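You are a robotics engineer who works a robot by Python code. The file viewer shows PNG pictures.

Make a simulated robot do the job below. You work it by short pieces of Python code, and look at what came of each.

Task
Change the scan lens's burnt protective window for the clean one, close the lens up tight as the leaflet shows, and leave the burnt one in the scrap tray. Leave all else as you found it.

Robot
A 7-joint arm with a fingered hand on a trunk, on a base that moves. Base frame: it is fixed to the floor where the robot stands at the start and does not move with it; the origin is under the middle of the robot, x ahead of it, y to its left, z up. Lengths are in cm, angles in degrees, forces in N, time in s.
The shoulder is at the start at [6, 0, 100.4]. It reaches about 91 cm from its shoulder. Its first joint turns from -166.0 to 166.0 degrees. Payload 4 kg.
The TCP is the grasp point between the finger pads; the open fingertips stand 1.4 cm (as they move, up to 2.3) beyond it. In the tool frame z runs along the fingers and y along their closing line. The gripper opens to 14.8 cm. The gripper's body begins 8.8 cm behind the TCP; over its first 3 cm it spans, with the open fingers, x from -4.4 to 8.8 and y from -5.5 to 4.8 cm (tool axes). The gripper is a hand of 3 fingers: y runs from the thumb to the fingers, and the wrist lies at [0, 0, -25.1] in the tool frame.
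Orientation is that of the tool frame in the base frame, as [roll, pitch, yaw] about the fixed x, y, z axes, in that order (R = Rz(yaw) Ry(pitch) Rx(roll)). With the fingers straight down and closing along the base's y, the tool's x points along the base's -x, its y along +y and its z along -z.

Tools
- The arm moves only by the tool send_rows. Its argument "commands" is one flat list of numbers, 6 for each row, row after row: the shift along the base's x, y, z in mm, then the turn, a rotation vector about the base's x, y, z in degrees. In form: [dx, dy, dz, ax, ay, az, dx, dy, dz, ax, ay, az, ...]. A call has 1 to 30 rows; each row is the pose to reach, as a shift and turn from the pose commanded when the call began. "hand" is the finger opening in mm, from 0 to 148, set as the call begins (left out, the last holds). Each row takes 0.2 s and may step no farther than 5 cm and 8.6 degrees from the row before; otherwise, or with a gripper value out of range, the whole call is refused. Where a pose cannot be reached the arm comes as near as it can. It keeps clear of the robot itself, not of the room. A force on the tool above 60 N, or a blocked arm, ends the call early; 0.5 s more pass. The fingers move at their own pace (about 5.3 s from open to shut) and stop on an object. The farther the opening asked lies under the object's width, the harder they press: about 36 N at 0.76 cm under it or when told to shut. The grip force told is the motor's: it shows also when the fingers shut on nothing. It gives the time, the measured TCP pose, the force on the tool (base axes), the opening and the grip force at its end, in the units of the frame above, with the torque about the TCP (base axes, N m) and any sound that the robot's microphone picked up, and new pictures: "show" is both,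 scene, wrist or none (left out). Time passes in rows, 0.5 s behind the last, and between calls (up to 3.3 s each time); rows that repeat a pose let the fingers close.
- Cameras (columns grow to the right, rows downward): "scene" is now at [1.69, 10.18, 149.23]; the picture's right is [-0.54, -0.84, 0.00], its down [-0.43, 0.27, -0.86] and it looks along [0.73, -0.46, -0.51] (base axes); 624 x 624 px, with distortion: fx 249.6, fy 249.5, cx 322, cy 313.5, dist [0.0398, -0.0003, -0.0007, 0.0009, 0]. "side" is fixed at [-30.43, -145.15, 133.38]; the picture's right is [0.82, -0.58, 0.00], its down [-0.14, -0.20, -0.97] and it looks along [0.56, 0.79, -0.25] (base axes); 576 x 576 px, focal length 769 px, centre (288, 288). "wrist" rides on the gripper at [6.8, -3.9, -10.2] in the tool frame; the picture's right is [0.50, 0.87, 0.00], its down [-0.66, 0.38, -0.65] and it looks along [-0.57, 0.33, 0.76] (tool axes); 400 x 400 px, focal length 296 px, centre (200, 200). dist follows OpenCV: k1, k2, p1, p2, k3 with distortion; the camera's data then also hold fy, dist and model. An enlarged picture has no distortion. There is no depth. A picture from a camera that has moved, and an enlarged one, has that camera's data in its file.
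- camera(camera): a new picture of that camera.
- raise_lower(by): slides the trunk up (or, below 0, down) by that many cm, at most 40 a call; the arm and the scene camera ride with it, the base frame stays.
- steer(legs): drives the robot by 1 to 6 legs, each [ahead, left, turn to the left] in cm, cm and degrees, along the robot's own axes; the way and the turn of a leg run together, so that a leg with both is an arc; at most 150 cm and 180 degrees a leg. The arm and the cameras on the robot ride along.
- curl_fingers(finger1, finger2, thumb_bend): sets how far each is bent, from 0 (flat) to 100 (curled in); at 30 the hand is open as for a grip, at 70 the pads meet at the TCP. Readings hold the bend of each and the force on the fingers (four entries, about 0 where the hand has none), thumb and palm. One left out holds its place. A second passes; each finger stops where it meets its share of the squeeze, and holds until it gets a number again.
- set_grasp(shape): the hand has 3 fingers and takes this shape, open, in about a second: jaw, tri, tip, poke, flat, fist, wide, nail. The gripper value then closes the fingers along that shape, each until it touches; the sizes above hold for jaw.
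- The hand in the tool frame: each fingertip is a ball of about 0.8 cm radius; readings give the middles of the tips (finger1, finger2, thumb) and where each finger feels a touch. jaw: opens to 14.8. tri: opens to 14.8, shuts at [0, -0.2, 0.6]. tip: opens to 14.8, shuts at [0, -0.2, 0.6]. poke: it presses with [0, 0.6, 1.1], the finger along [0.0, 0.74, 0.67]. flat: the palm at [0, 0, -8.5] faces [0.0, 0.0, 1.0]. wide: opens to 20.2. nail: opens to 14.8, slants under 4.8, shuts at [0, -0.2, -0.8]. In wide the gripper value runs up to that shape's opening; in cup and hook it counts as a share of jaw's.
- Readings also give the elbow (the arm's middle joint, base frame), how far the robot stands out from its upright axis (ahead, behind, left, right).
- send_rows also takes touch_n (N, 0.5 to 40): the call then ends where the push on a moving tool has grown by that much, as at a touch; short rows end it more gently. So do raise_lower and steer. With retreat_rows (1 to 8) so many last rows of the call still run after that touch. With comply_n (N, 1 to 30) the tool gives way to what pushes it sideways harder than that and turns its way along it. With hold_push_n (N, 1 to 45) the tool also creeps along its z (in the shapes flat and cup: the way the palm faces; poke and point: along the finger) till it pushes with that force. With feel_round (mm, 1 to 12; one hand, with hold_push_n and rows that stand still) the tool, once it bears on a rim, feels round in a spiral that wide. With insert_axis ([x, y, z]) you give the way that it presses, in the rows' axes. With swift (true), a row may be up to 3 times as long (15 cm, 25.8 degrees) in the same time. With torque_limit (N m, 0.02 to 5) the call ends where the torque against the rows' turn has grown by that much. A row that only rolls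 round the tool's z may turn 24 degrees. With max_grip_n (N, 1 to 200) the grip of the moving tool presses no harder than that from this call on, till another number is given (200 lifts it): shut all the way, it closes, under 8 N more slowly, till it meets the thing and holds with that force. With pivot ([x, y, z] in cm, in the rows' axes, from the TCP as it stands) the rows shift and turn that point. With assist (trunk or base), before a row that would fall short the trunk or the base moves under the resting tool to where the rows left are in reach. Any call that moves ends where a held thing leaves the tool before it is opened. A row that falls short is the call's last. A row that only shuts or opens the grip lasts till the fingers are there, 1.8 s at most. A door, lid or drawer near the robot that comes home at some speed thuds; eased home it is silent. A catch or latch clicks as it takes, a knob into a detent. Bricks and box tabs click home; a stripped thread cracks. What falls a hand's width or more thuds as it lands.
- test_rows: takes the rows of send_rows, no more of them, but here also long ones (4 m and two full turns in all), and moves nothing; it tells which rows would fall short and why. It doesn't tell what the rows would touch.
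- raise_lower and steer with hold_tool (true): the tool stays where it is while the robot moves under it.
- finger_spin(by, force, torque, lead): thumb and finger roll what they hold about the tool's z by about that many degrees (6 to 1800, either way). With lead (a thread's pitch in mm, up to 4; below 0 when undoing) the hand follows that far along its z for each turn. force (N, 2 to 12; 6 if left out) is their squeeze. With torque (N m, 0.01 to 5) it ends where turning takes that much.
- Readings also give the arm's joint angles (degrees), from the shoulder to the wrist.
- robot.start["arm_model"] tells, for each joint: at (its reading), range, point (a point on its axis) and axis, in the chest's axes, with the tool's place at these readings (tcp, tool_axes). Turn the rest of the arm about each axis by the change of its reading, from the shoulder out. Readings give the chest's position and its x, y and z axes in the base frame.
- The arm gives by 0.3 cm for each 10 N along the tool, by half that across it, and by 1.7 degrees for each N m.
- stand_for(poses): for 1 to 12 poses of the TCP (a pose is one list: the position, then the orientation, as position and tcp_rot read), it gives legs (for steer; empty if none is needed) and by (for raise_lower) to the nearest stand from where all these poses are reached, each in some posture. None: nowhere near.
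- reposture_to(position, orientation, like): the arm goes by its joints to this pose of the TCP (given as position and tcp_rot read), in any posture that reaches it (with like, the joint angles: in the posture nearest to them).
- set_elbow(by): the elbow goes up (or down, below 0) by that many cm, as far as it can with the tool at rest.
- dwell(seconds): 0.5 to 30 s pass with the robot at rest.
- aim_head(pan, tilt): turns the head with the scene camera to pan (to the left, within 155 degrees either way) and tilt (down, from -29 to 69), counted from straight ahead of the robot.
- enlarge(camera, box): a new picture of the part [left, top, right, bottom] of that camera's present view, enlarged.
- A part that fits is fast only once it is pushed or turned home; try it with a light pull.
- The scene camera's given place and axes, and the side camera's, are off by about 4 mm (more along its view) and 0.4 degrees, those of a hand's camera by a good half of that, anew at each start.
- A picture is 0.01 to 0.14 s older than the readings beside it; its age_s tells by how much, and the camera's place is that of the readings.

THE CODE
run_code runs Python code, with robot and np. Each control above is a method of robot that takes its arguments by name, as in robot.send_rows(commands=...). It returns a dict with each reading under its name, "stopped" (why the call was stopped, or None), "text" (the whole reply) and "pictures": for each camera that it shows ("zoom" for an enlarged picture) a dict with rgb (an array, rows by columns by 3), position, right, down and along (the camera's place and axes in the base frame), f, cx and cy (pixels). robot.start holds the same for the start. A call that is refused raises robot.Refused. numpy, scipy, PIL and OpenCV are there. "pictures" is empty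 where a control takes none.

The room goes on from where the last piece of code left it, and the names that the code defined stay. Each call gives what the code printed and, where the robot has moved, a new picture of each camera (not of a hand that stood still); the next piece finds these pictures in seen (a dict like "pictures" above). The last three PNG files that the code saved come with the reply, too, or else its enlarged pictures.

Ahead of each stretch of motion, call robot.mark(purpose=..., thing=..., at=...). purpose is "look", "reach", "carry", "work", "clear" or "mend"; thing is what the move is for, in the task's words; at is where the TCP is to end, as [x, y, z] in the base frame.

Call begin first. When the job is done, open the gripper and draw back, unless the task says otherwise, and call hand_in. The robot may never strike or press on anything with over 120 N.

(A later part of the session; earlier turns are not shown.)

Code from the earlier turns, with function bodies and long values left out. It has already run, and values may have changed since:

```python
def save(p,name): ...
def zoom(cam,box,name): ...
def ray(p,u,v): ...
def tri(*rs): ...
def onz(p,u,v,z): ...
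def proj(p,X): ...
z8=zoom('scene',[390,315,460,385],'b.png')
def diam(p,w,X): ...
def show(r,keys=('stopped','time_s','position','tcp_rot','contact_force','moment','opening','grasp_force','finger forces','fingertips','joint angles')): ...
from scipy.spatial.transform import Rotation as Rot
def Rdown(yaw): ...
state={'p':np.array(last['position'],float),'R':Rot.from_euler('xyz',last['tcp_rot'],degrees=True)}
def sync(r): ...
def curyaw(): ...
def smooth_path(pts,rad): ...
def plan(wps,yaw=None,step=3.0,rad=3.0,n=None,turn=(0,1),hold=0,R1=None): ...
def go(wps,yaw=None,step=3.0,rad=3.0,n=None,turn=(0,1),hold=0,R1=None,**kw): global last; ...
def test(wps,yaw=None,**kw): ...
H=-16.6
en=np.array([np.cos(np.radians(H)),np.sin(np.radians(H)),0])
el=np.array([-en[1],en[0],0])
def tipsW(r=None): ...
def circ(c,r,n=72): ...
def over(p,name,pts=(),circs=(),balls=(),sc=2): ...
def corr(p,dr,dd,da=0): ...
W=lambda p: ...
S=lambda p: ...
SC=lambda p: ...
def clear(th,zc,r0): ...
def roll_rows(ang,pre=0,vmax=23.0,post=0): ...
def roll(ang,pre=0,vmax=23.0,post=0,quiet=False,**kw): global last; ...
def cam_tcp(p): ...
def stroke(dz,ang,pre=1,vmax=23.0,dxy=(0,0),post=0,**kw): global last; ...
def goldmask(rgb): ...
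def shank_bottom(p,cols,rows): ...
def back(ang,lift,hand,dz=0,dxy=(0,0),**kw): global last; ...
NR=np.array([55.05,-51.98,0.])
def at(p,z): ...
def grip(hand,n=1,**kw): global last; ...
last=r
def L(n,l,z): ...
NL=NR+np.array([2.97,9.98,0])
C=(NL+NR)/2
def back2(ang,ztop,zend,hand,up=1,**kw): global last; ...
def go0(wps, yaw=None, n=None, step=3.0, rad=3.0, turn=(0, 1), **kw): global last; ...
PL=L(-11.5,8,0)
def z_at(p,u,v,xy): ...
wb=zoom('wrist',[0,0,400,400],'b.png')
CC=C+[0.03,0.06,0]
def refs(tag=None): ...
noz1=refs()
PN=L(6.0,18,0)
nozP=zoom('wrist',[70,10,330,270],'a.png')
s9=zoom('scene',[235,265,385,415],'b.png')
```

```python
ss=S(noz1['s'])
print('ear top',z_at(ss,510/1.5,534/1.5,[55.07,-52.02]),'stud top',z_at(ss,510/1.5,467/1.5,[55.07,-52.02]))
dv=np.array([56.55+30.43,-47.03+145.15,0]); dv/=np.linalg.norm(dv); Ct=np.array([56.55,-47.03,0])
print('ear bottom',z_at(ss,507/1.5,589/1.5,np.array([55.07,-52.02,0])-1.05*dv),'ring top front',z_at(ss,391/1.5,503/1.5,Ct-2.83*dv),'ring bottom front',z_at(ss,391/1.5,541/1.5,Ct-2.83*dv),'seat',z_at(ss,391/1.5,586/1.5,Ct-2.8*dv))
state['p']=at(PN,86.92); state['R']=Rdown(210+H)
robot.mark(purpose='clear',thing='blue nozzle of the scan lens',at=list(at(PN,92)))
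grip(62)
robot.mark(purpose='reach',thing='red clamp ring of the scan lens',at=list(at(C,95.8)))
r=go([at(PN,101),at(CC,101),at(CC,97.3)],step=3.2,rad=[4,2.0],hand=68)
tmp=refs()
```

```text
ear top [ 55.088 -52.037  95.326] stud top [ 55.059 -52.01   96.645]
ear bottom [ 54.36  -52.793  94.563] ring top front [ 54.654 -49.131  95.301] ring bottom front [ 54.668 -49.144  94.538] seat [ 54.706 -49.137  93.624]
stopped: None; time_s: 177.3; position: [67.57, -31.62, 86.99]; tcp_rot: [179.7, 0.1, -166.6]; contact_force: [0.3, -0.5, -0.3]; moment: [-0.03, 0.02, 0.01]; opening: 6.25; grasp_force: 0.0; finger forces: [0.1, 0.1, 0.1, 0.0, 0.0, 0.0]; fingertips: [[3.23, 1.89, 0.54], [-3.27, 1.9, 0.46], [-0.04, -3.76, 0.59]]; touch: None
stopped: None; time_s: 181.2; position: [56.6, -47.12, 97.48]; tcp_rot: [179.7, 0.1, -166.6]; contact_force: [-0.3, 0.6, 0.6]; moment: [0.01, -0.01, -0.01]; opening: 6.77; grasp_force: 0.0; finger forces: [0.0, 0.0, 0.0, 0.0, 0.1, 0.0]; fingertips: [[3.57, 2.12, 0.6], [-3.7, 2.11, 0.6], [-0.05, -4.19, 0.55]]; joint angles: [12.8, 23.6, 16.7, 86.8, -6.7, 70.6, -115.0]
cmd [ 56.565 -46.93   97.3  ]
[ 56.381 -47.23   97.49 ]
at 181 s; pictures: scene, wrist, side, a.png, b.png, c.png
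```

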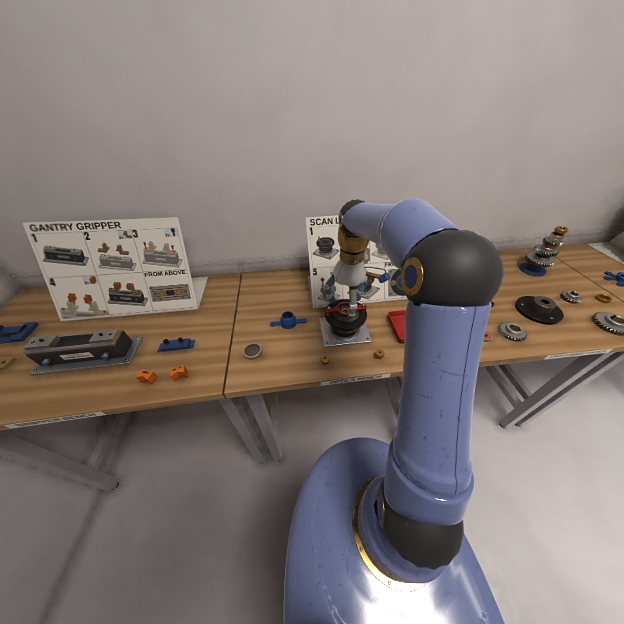

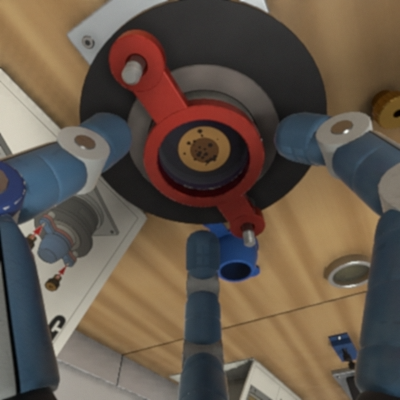

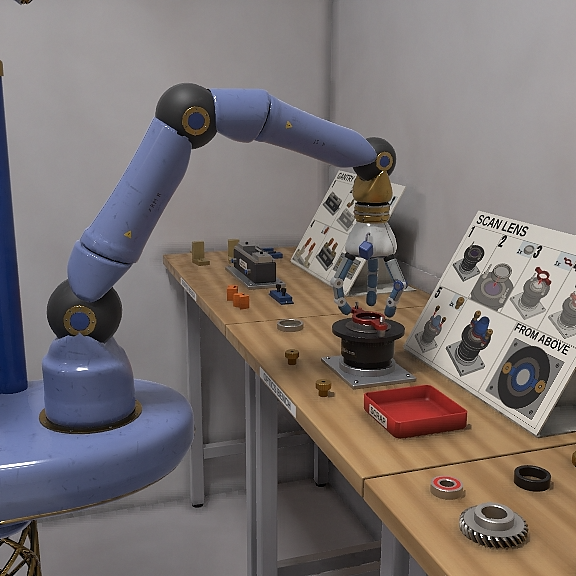

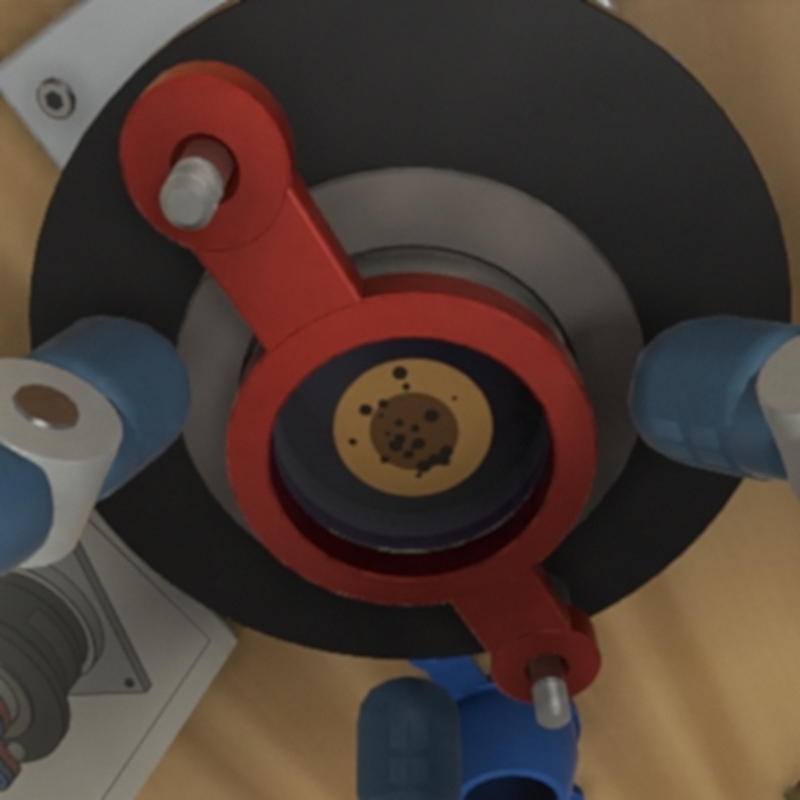

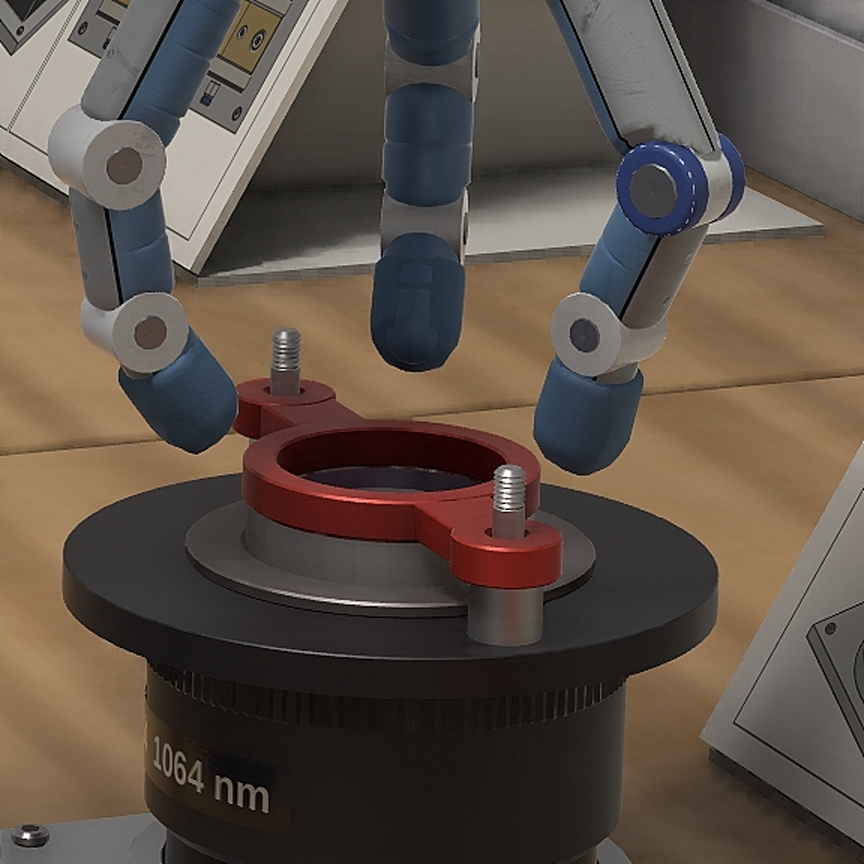

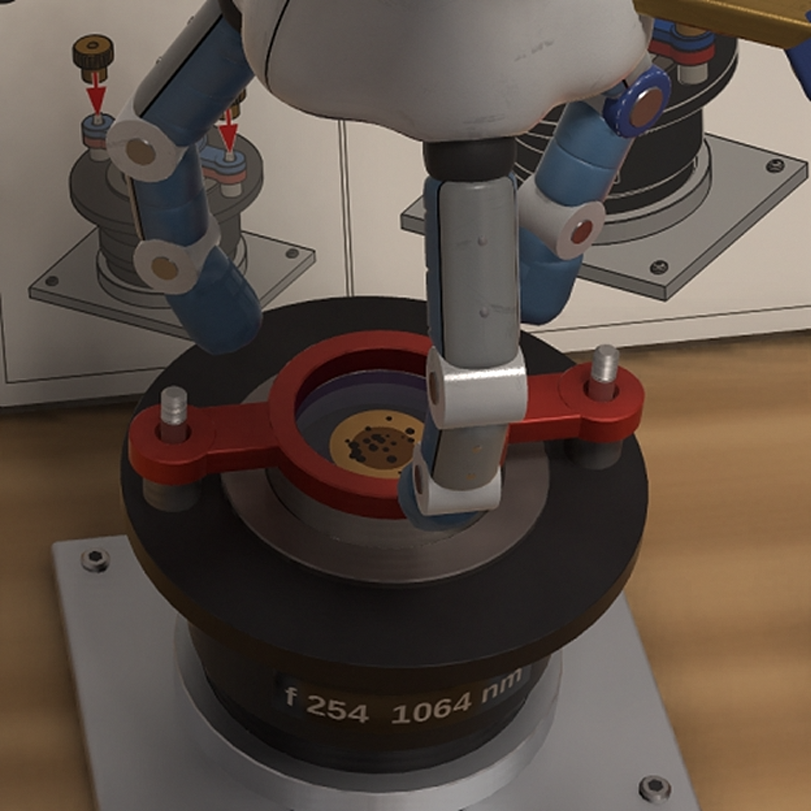

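```python
state['p']=state['p']+[0,-0.17,0.12]; state['R']=Rot.from_euler('xyz',[179.75,0.08,-166.6],degrees=True)
CC=np.array([56.55,-47.03,0])
r=go([at(CC,95.68)],210+H,n=4,touch_n=6,hand=63)
grip(40,n=2,max_grip_n=8)
cl0=refs()
robot.mark(purpose='carry',thing='red clamp ring of the scan lens',at=list(at(CC,98.2)))
r=go([at(CC,98.2)],n=7,touch_n=6)
cl1=refs()
```

```text
stopped: None; time_s: 182.4; position: [56.58, -47.05, 95.55]; tcp_rot: [-179.6, 0.1, -166.5]; contact_force: [-0.6, 0.7, 1.1]; moment: [-0.01, 0.03, -0.01]; opening: 6.23; grasp_force: 0.1; finger forces: [0.0, 0.0, 0.0, 0.1, 0.1, 0.1]; fingertips: [[3.42, 1.89, 0.54], [-3.44, 1.84, 0.49], [-0.06, -4.1, 0.57]]; joint angles: [12.4, 24.1, 16.5, 89.3, -7.5, 67.2, -114.2]
cmd [ 56.55 -47.03  95.68]
stopped: None; time_s: 183.4; position: [56.58, -47.06, 95.55]; tcp_rot: [-179.6, 0.1, -166.5]; contact_force: [-0.1, -0.1, -0.3]; moment: [0.0, -0.02, -0.02]; opening: 5.51; grasp_force: 8.4; finger forces: [6.5, 6.5, 0.0, 0.0, 6.4, 0.0]; fingertips: [[2.86, 1.65, 0.6], [-3.12, 1.74, 0.52], [0.01, -3.33, 0.48]]; touch: [[2.43, 1.52, 0.59], [-2.57, 1.54, 0.53], [-0.04, -2.9, 0.48]]
[ 56.351 -47.01   95.66 ]
stopped: None; time_s: 185.2; position: [56.6, -47.02, 98.13]; tcp_rot: [-179.5, 0.2, -166.5]; contact_force: [0.7, -0.2, 0.3]; moment: [-0.02, 0.02, -0.01]; opening: 5.51; grasp_force: 7.8; finger forces: [6.3, 6.9, 0.0, 0.0, 6.4, 0.1]; fingertips: [[2.86, 1.65, 0.6], [-3.12, 1.74, 0.52], [0.0, -3.53, 0.5]]; joint angles: [12.4, 23.0, 16.7, 86.4, -7.1, 71.1, -114.5]
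cmd [ 56.55 -47.03  98.2 ]
[ 56.521 -46.79   98.09 ]
at 185 s; pictures: scene, wrist, side, a.png, b.png, c.png
```

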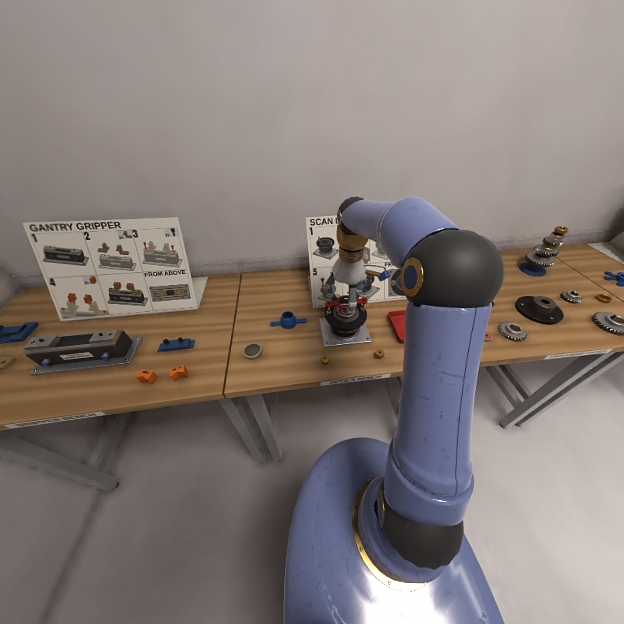

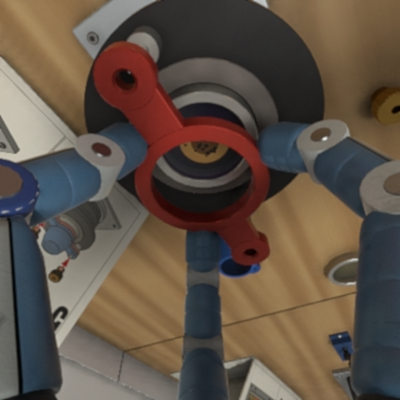

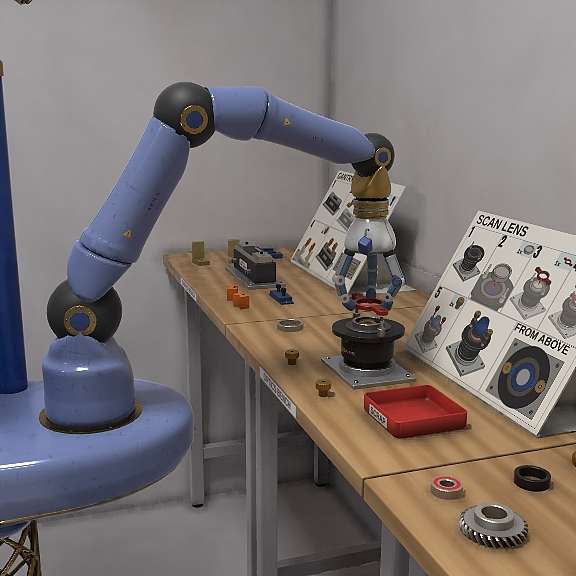

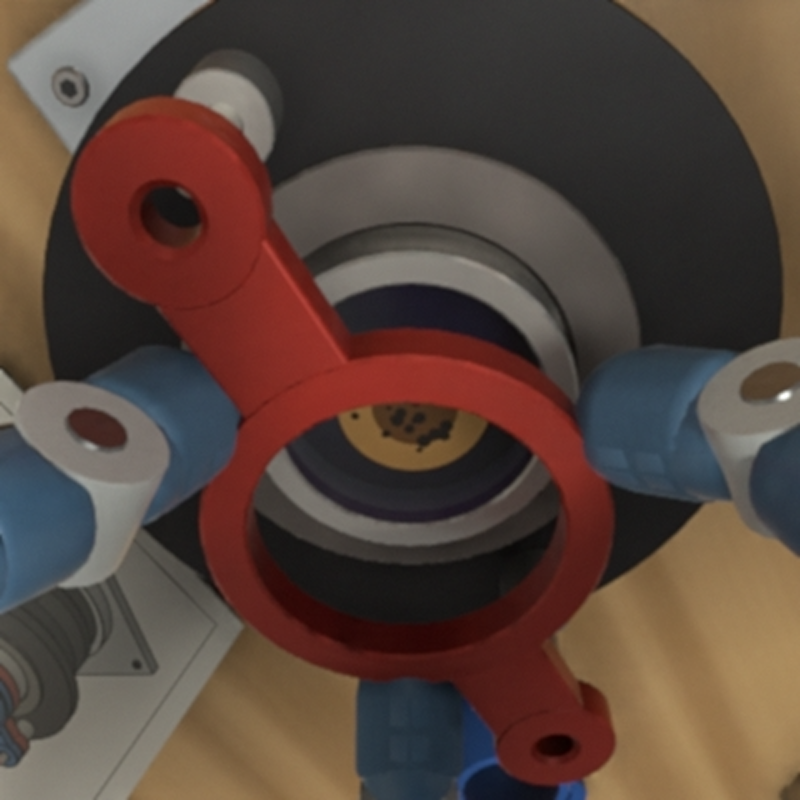

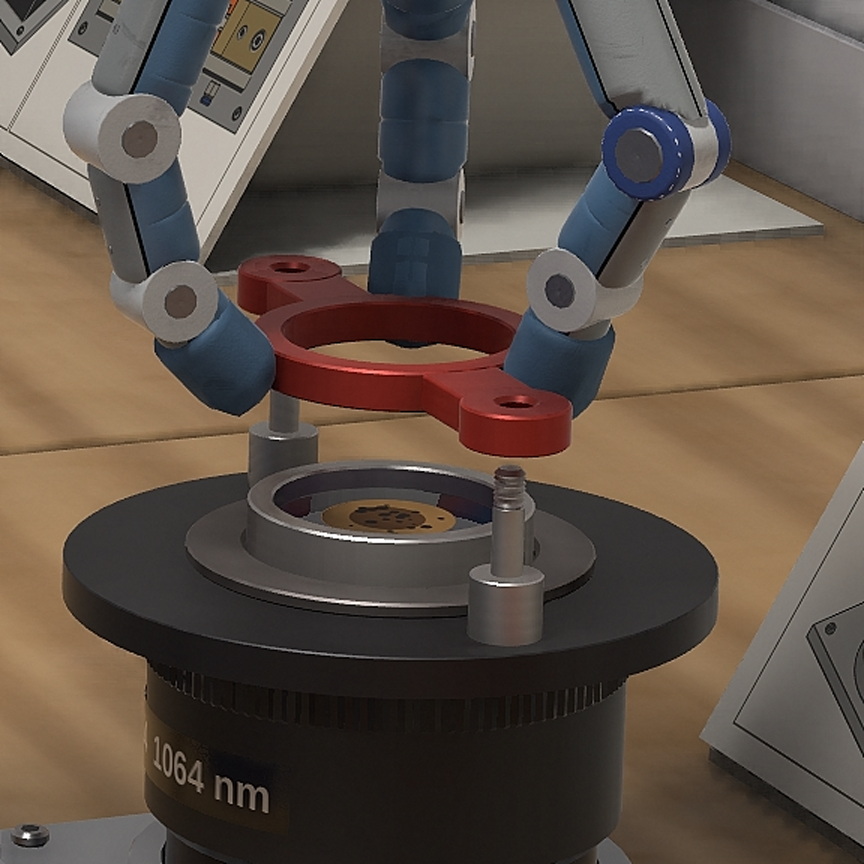

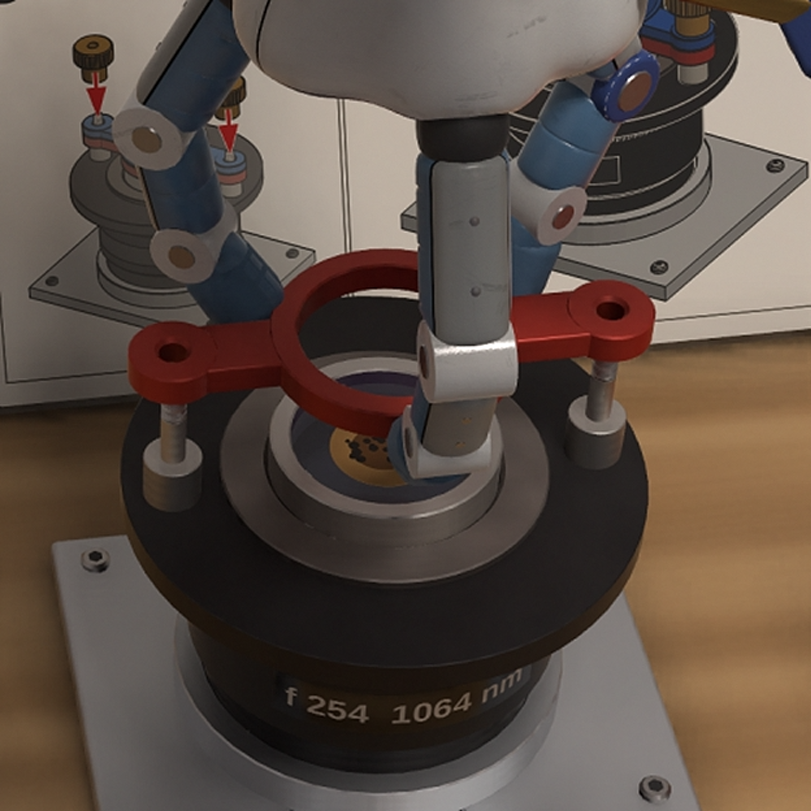

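```python
PC=L(-4.5,17.0,0)
state['R']=Rot.from_euler('xyz',[-179.8,0.1,-166.55],degrees=True)
robot.mark(purpose='carry',thing='red clamp ring of the scan lens',at=list(at(PC,86.3)))
r=go([at(CC,100.2),at(PC,100.2),at(PC,87.1)],210+H,step=3.0,rad=[1.8,3.0])
r=go([at(PC,86.0)],n=7,touch_n=3)
clP=zoom('wrist',[70,10,330,270],'a.png'); over(clP,'a.png'); print(cam_tcp(clP))
s9=zoom('side',[265,295,361,391],'b.png'); over(s9,'b.png',sc=1.5)
```

```text
stopped: None; time_s: 188.7; position: [56.99, -29.47, 87.01]; tcp_rot: [179.8, 0.1, -166.6]; contact_force: [-0.4, 0.4, -0.9]; moment: [-0.03, -0.03, 0.0]; opening: 5.51; grasp_force: 7.4; finger forces: [6.3, 6.9, 0.0, 0.0, 6.8, 0.0]; fingertips: [[2.86, 1.65, 0.6], [-3.07, 1.69, 0.5], [0.0, -3.53, 0.5]]; joint angles: [-5.0, 28.6, 20.7, 99.9, -11.9, 53.6, -89.3]
cmd [ 57.079 -29.413  87.1  ]
time_s: 190.4
position: [57.05, -29.48, 86.51]
tcp_rot: [179.7, 0.1, -166.6]
contact_force: [0.3, 0.2, 1.0]
moment: [0.01, 0.04, 0.01]
opening: 5.51
grasp_force: 8.7
shape: tip
bend: [56.0, 55.0, 55.0]
finger forces: [8.1, 7.2, 0.0, 0.1, 6.9, 0.0]
fingertips: [[2.88, 1.73, 0.46], [-3.07, 1.69, 0.5], [0.0, -3.53, 0.5]]
touch: [[2.45, 1.47, 0.75], [-2.6, 1.42, 0.65], [-0.09, -2.84, 0.45]]
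joint angles: [-5.2, 29.1, 20.6, 100.0, -12.1, 53.0, -89.0]
elbow: [29.77, -35.84, 128.24]
joints allow a turn about the tool's z of: [320.0, -120.0]
trunk travel left (down, up): [-43.9, 15.1]
robot x, y, heading: [4.72, -31.46, -16.5]
stands out: [55.2, 34.5, 32.8, 30.9]
chest position: [4.72, -31.4, 100.43]
chest axes: [[0.9594, -0.2821, 0.0], [0.2821, 0.9594, -0.0001], [0.0, 0.0001, 1.0]]
head pan, tilt: [-8.1, 44.9]
stopped in row 6: the force on the tool changed by as much as was asked; the commanded pose now lies on the row's line, as far along as the tool gotstopped: stopped in row 6: the force on the tool changed by as much as was asked; the commanded pose now lies on the row's line, as far along as the tool got; time_s: 190.4; position: [57.05, -29.48, 86.51]; tcp_rot: [179.7, 0.1, -166.6]; contact_force: [0.3, 0.2, 1.0]; moment: [0.01, 0.04, 0.01]; opening: 5.51; grasp_force: 8.7; finger forces: [8.1, 7.2, 0.0, 0.1, 6.9, 0.0]; fingertips: [[2.88, 1.73, 0.46], [-3.07, 1.69, 0.5], [0.0, -3.53, 0.5]]; joint angles: [-5.2, 29.1, 20.6, 100.0, -12.1, 53.0, -89.0]
cmd [ 57.05 -29.48  86.51]
[ 56.896 -29.524  86.342]
at 190 s; pictures: scene, wrist, side, a.png, b.png
```

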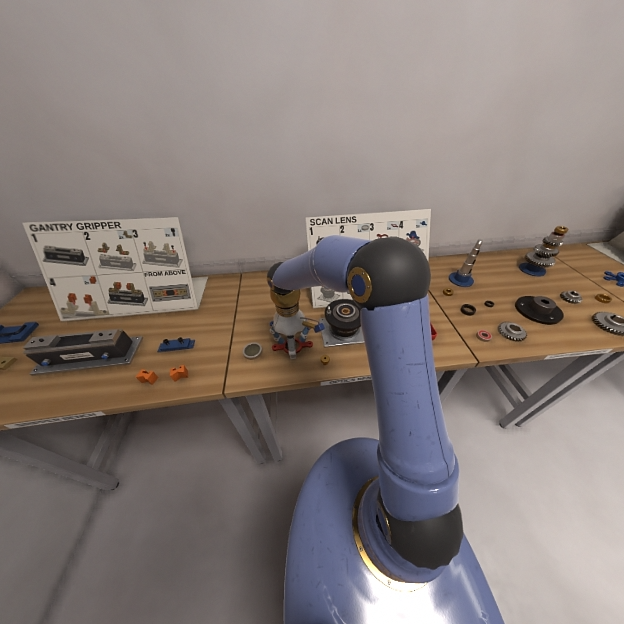

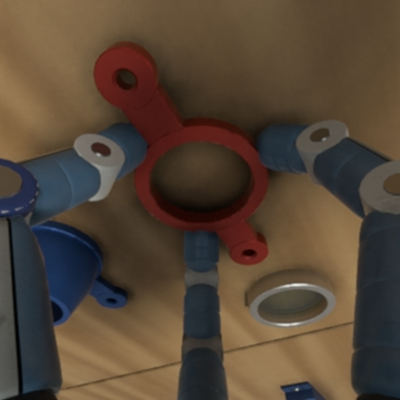

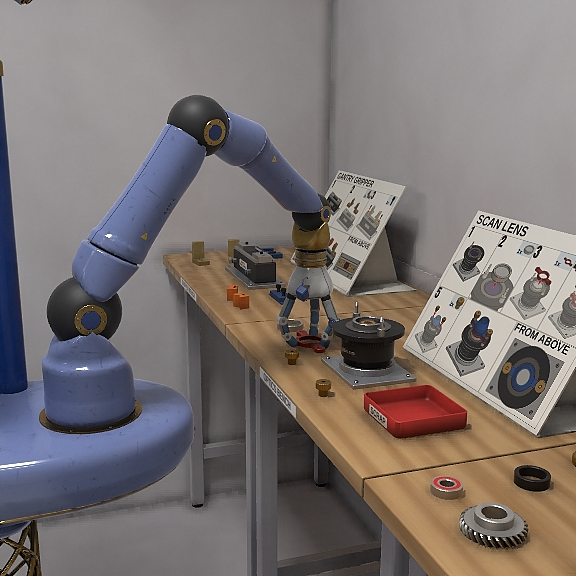

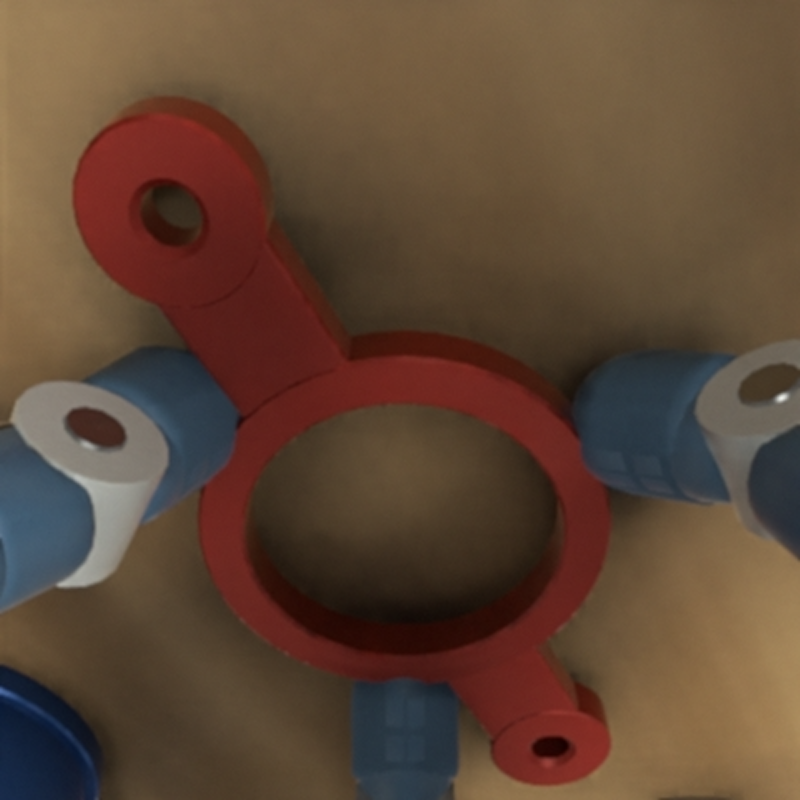

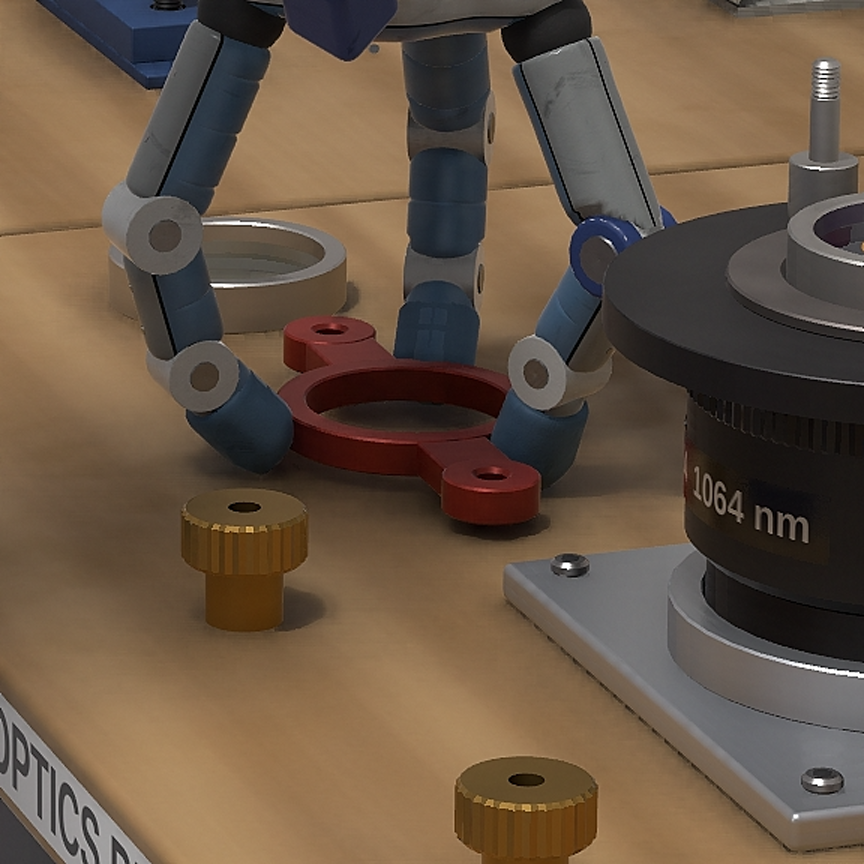

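```python
wfull=zoom('wrist',[230,240,350,360],'c.png')
state['p']=at(PC,86.42); state['R']=Rdown(210+H)
robot.mark(purpose='clear',thing='red clamp ring of the scan lens',at=list(at(PC,92)))
grip(64)
clP2=zoom('wrist',[70,10,330,270],'a.png')
robot.mark(purpose='reach',thing='burnt protective window',at=list(at(CC,95.1)))
r=go([at(PC,100.6),at(CC,100.6),at(CC,96.2)],step=3.2,rad=[3.5,1.8])
tmp=refs(); over(clP2,'c.png')
```

```text
stopped: None; time_s: 191.4; position: [57.06, -29.48, 86.52]; tcp_rot: [179.7, 0.2, -166.6]; contact_force: [-0.1, -0.1, 1.0]; moment: [0.04, -0.03, -0.04]; opening: 6.28; grasp_force: 0.0; finger forces: [0.6, 0.5, 0.0, 0.0, 0.0, 0.0]; fingertips: [[3.22, 1.88, 0.45], [-3.46, 1.96, 0.65], [0.05, -3.86, 0.53]]; touch: [[3.27, 1.72, 1.59], [-3.28, 2.21, 1.54], None]
stopped: None; time_s: 195.1; position: [56.38, -46.97, 96.22]; tcp_rot: [179.8, 0.2, -166.6]; contact_force: [0.4, -0.1, 0.0]; moment: [-0.01, 0.03, 0.01]; opening: 6.53; grasp_force: 0.0; finger forces: [0.0, 0.0, 0.0, 0.0, 0.0, 0.1]; fingertips: [[3.33, 1.99, 0.54], [-3.36, 2.03, 0.6], [-0.03, -3.93, 0.68]]; joint angles: [13.3, 23.8, 17.4, 88.7, -7.3, 68.5, -114.4]
cmd [ 56.55 -47.03  96.2 ]
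[ 56.301 -47.11   96.3  ]
at 195 s; pictures: scene, wrist, side, a.png, b.png, c.png
```

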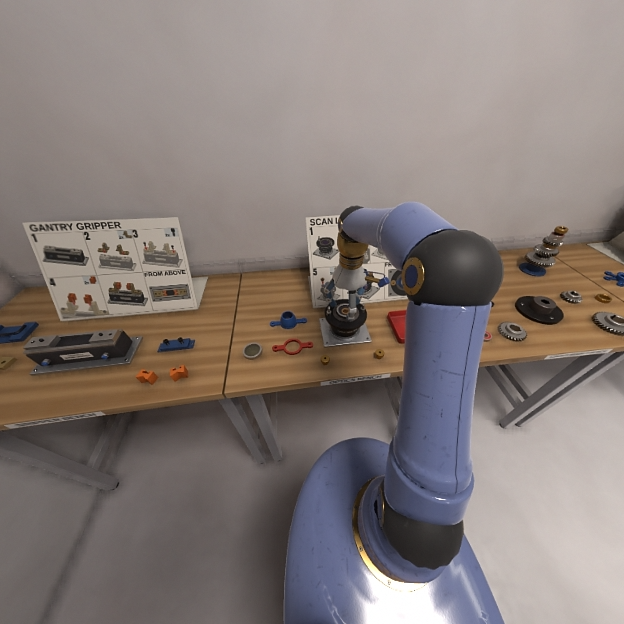

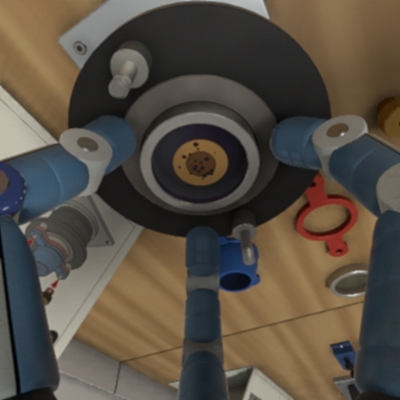

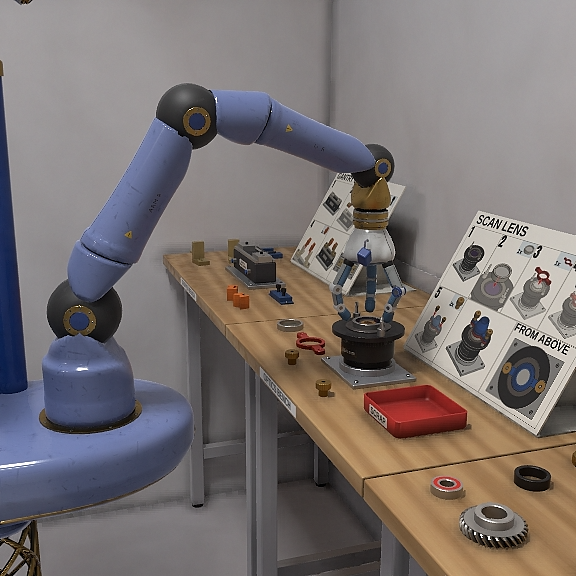

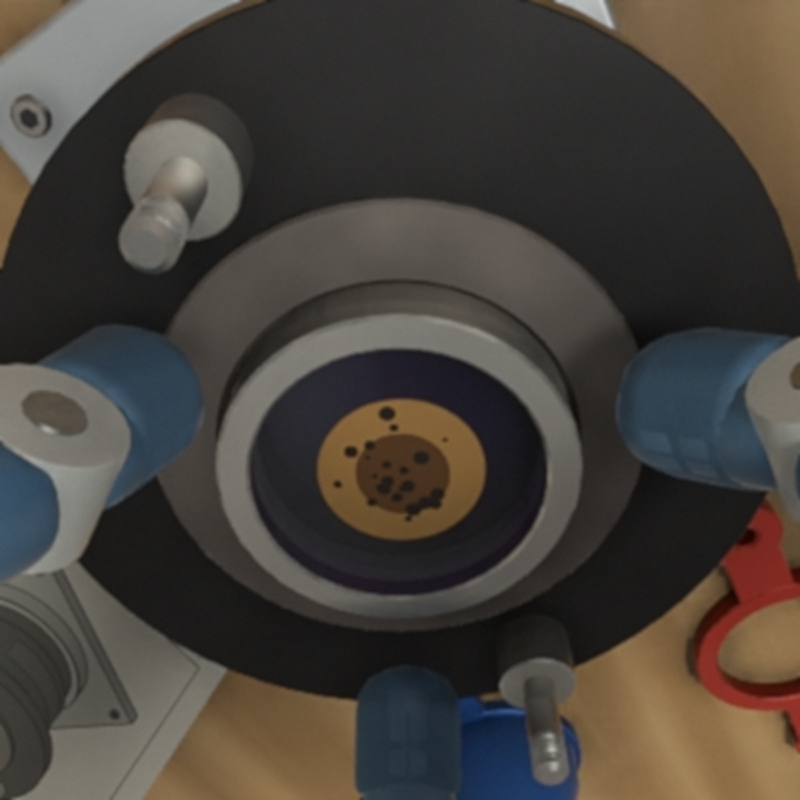

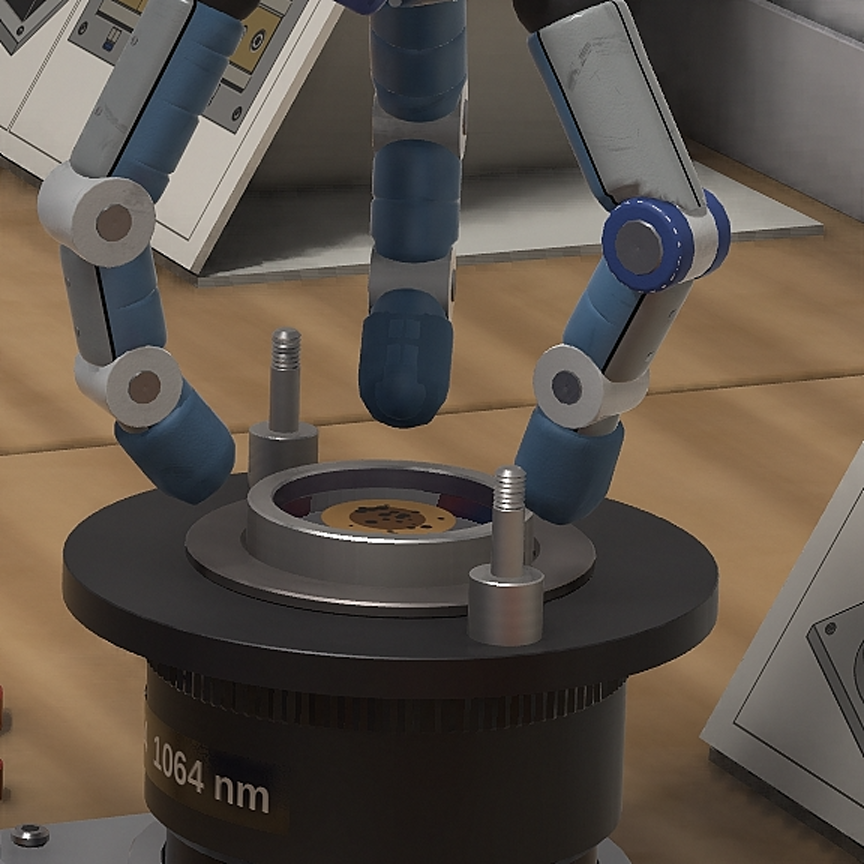

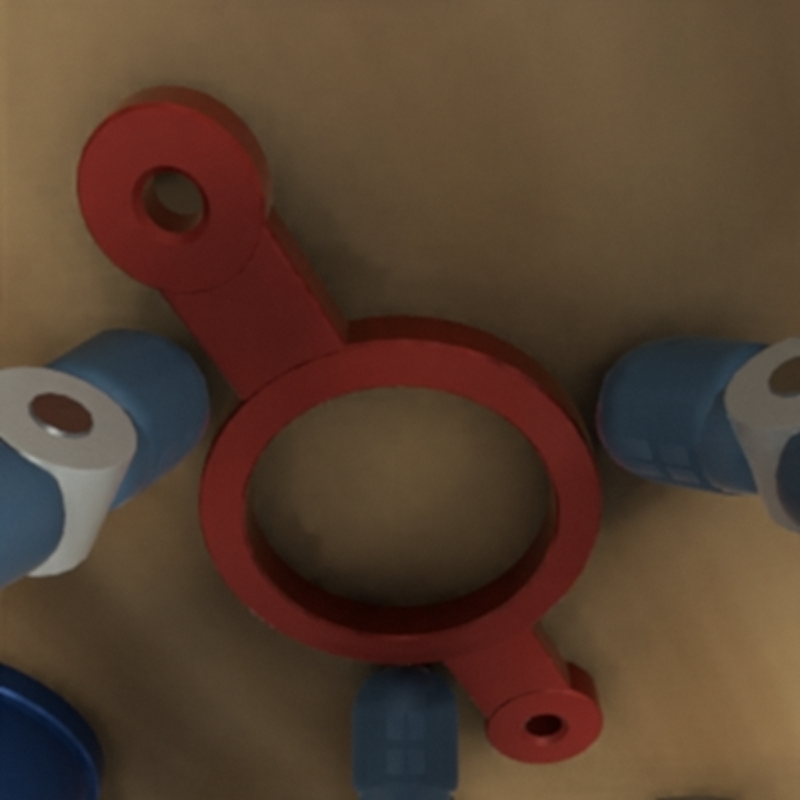

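```python
state['p']=state['p']+[-0.17,0.08,0.05]
r=go([at(CC,95.05)],n=5,touch_n=3,hand=60)
grip(40,n=2,max_grip_n=6)
bw0=refs()
robot.mark(purpose='carry',thing='burnt protective window',at=list(at(CC,96.3)))
r=go([at(state['p'],96.3)],n=5,touch_n=6)
bw1=refs(); over(bw0['w'],'c.png')
```

```text
time_s: 197.0
position: [56.67, -46.97, 95.2]
tcp_rot: [179.7, 0.2, -166.6]
contact_force: [0.7, -0.4, 0.7]
moment: [-0.01, -0.01, -0.01]
opening: 5.91
grasp_force: 0.0
shape: tip
bend: [54.0, 54.0, 54.0]
finger forces: [0.5, 0.7, 0.0, 0.0, 0.1, 0.0]
fingertips: [[3.22, 1.96, 0.64], [-3.3, 1.9, 0.63], [0.06, -3.85, 0.53]]
touch: [[3.33, 1.71, 1.53], [-3.21, 1.9, 1.49], -]
joint angles: [13.2, 24.8, 17.3, 89.4, -7.6, 66.9, -114.1]
elbow: [25.92, -40.76, 129.47]
joints allow a turn about the tool's z of: [340.0, -100.0]
trunk travel left (down, up): [-43.9, 15.1]
robot x, y, heading: [4.72, -31.46, -16.5]
stands out: [59.0, 34.5, 32.8, 30.9]
chest position: [4.72, -31.41, 100.43]
chest axes: [[0.9594, -0.2821, 0.0], [0.2821, 0.9594, 0.0], [0.0, 0.0, 1.0]]
head pan, tilt: [-8.1, 44.9]
stopped in row 5: the force on the tool changed by as much as was asked; the commanded pose now lies on the row's line, as far along as the tool gotstopped: stopped in row 5: the force on the tool changed by as much as was asked; the commanded pose now lies on the row's line, as far along as the tool got; time_s: 197.0; position: [56.67, -46.97, 95.2]; tcp_rot: [179.7, 0.2, -166.6]; contact_force: [0.7, -0.4, 0.7]; moment: [-0.01, -0.01, -0.01]; opening: 5.91; grasp_force: 0.0; finger forces: [0.5, 0.7, 0.0, 0.0, 0.1, 0.0]; fingertips: [[3.22, 1.96, 0.64], [-3.3, 1.9, 0.63], [0.06, -3.85, 0.53]]; joint angles: [13.2, 24.8, 17.3, 89.4, -7.6, 66.9, -114.1]
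cmd [ 56.67 -46.97  95.2 ]
stopped: None; time_s: 198.0; position: [56.66, -46.97, 95.18]; tcp_rot: [179.7, 0.2, -166.6]; contact_force: [-1.3, -0.4, 0.5]; moment: [-0.01, 0.04, 0.03]; opening: 5.15; grasp_force: 5.8; finger forces: [5.9, 5.0, 0.1, 0.0, 5.4, 0.0]; fingertips: [[2.83, 1.74, 0.55], [-2.91, 1.67, 0.54], [0.0, -3.25, 0.62]]; touch: [[2.47, 1.4, 0.71], [-2.4, 1.36, 0.57], [0.02, -2.8, 0.56]]
[ 56.493 -46.89   95.134]
stopped: None; time_s: 199.3; position: [56.62, -47.09, 96.2]; tcp_rot: [179.8, 0.2, -166.6]; contact_force: [-0.6, 0.0, -0.8]; moment: [-0.03, -0.01, 0.0]; opening: 5.15; grasp_force: 6.4; finger forces: [5.0, 5.0, 0.0, 0.0, 5.4, 0.0]; fingertips: [[2.83, 1.74, 0.55], [-2.91, 1.67, 0.54], [0.0, -3.25, 0.62]]; joint angles: [13.2, 24.3, 17.4, 88.2, -7.4, 68.6, -114.3]
cmd [ 56.67 -46.97  96.3 ]
[ 56.293 -46.89   96.234]
at 199 s; pictures: scene, wrist, side, a.png, b.png, c.png
```

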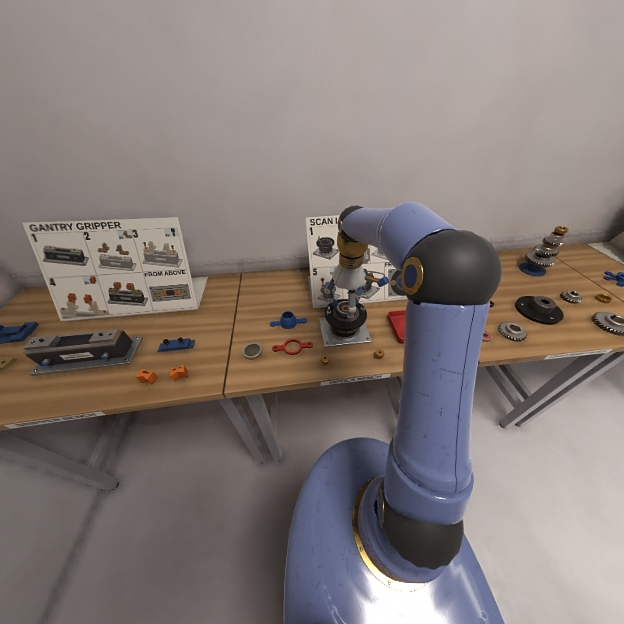

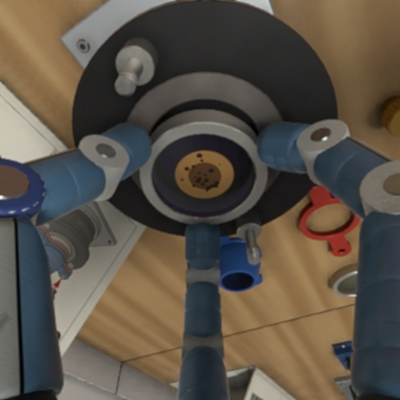

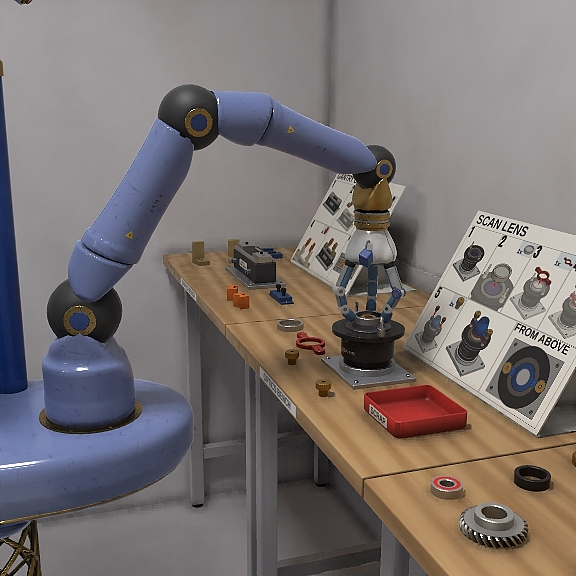

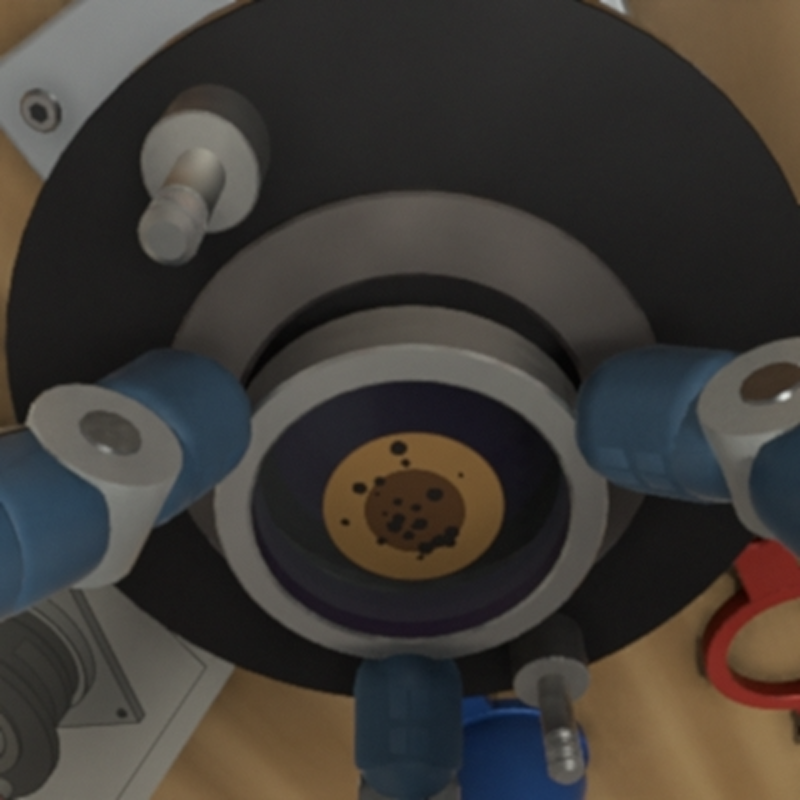

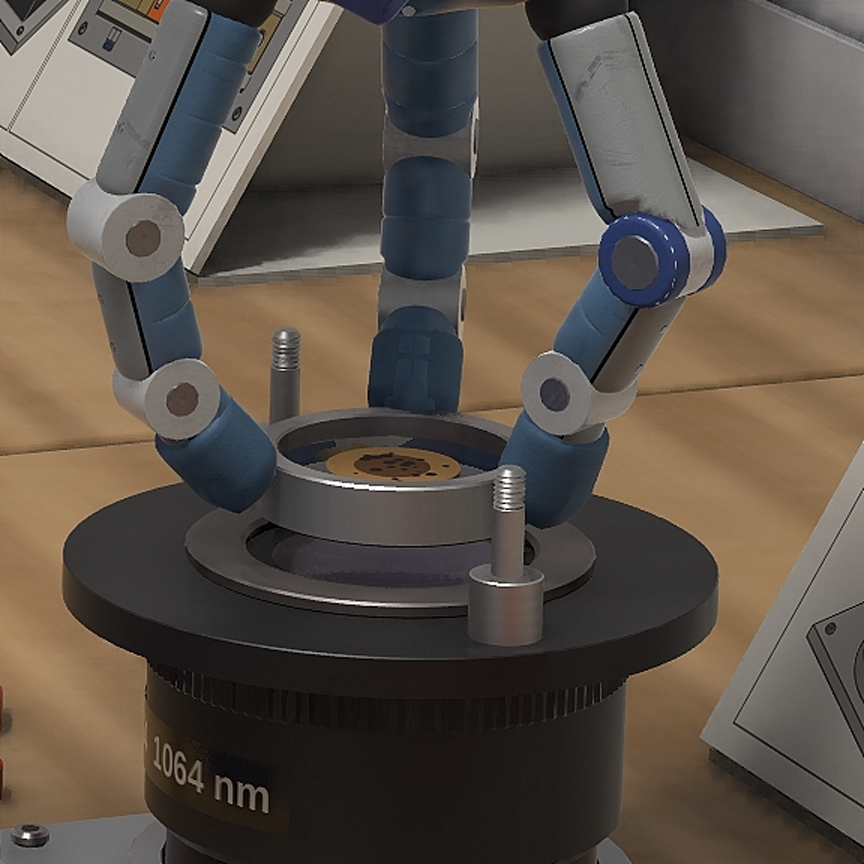

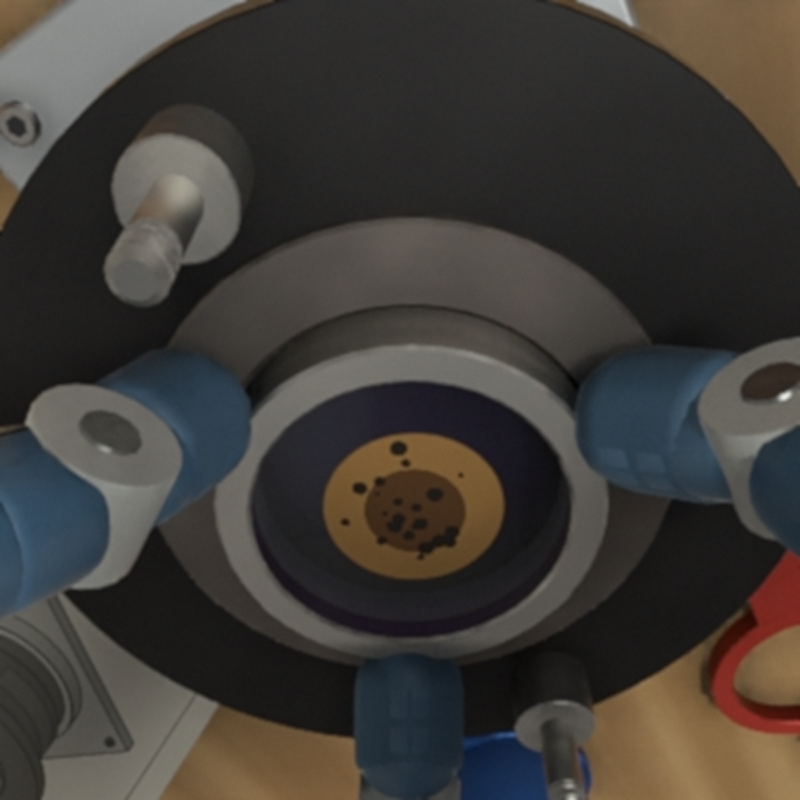

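```python
t1=zoom('side',[355,355,475,475],'a.png')
TC=np.array([48.38,-67.0,0])
def sq(c,h,z): return [at(c,z)+a*h*en+b*h*el for a,b in ((1,1),(1,0),(1,-1),(0,-1),(-1,-1),(-1,0),(-1,1),(0,1))]
over(S(t1),'a.png',pts=sq(TC,5.75,87.9),sc=1.6)
over(SC(z8),'b.png',pts=sq(TC,5.75,87.9),sc=1.5)
over(W(wfull),'c.png',circs=[([60.3,-18.05,86.1],2.73)])
```

```text
at 199 s; pictures: a.png, b.png, c.png
```

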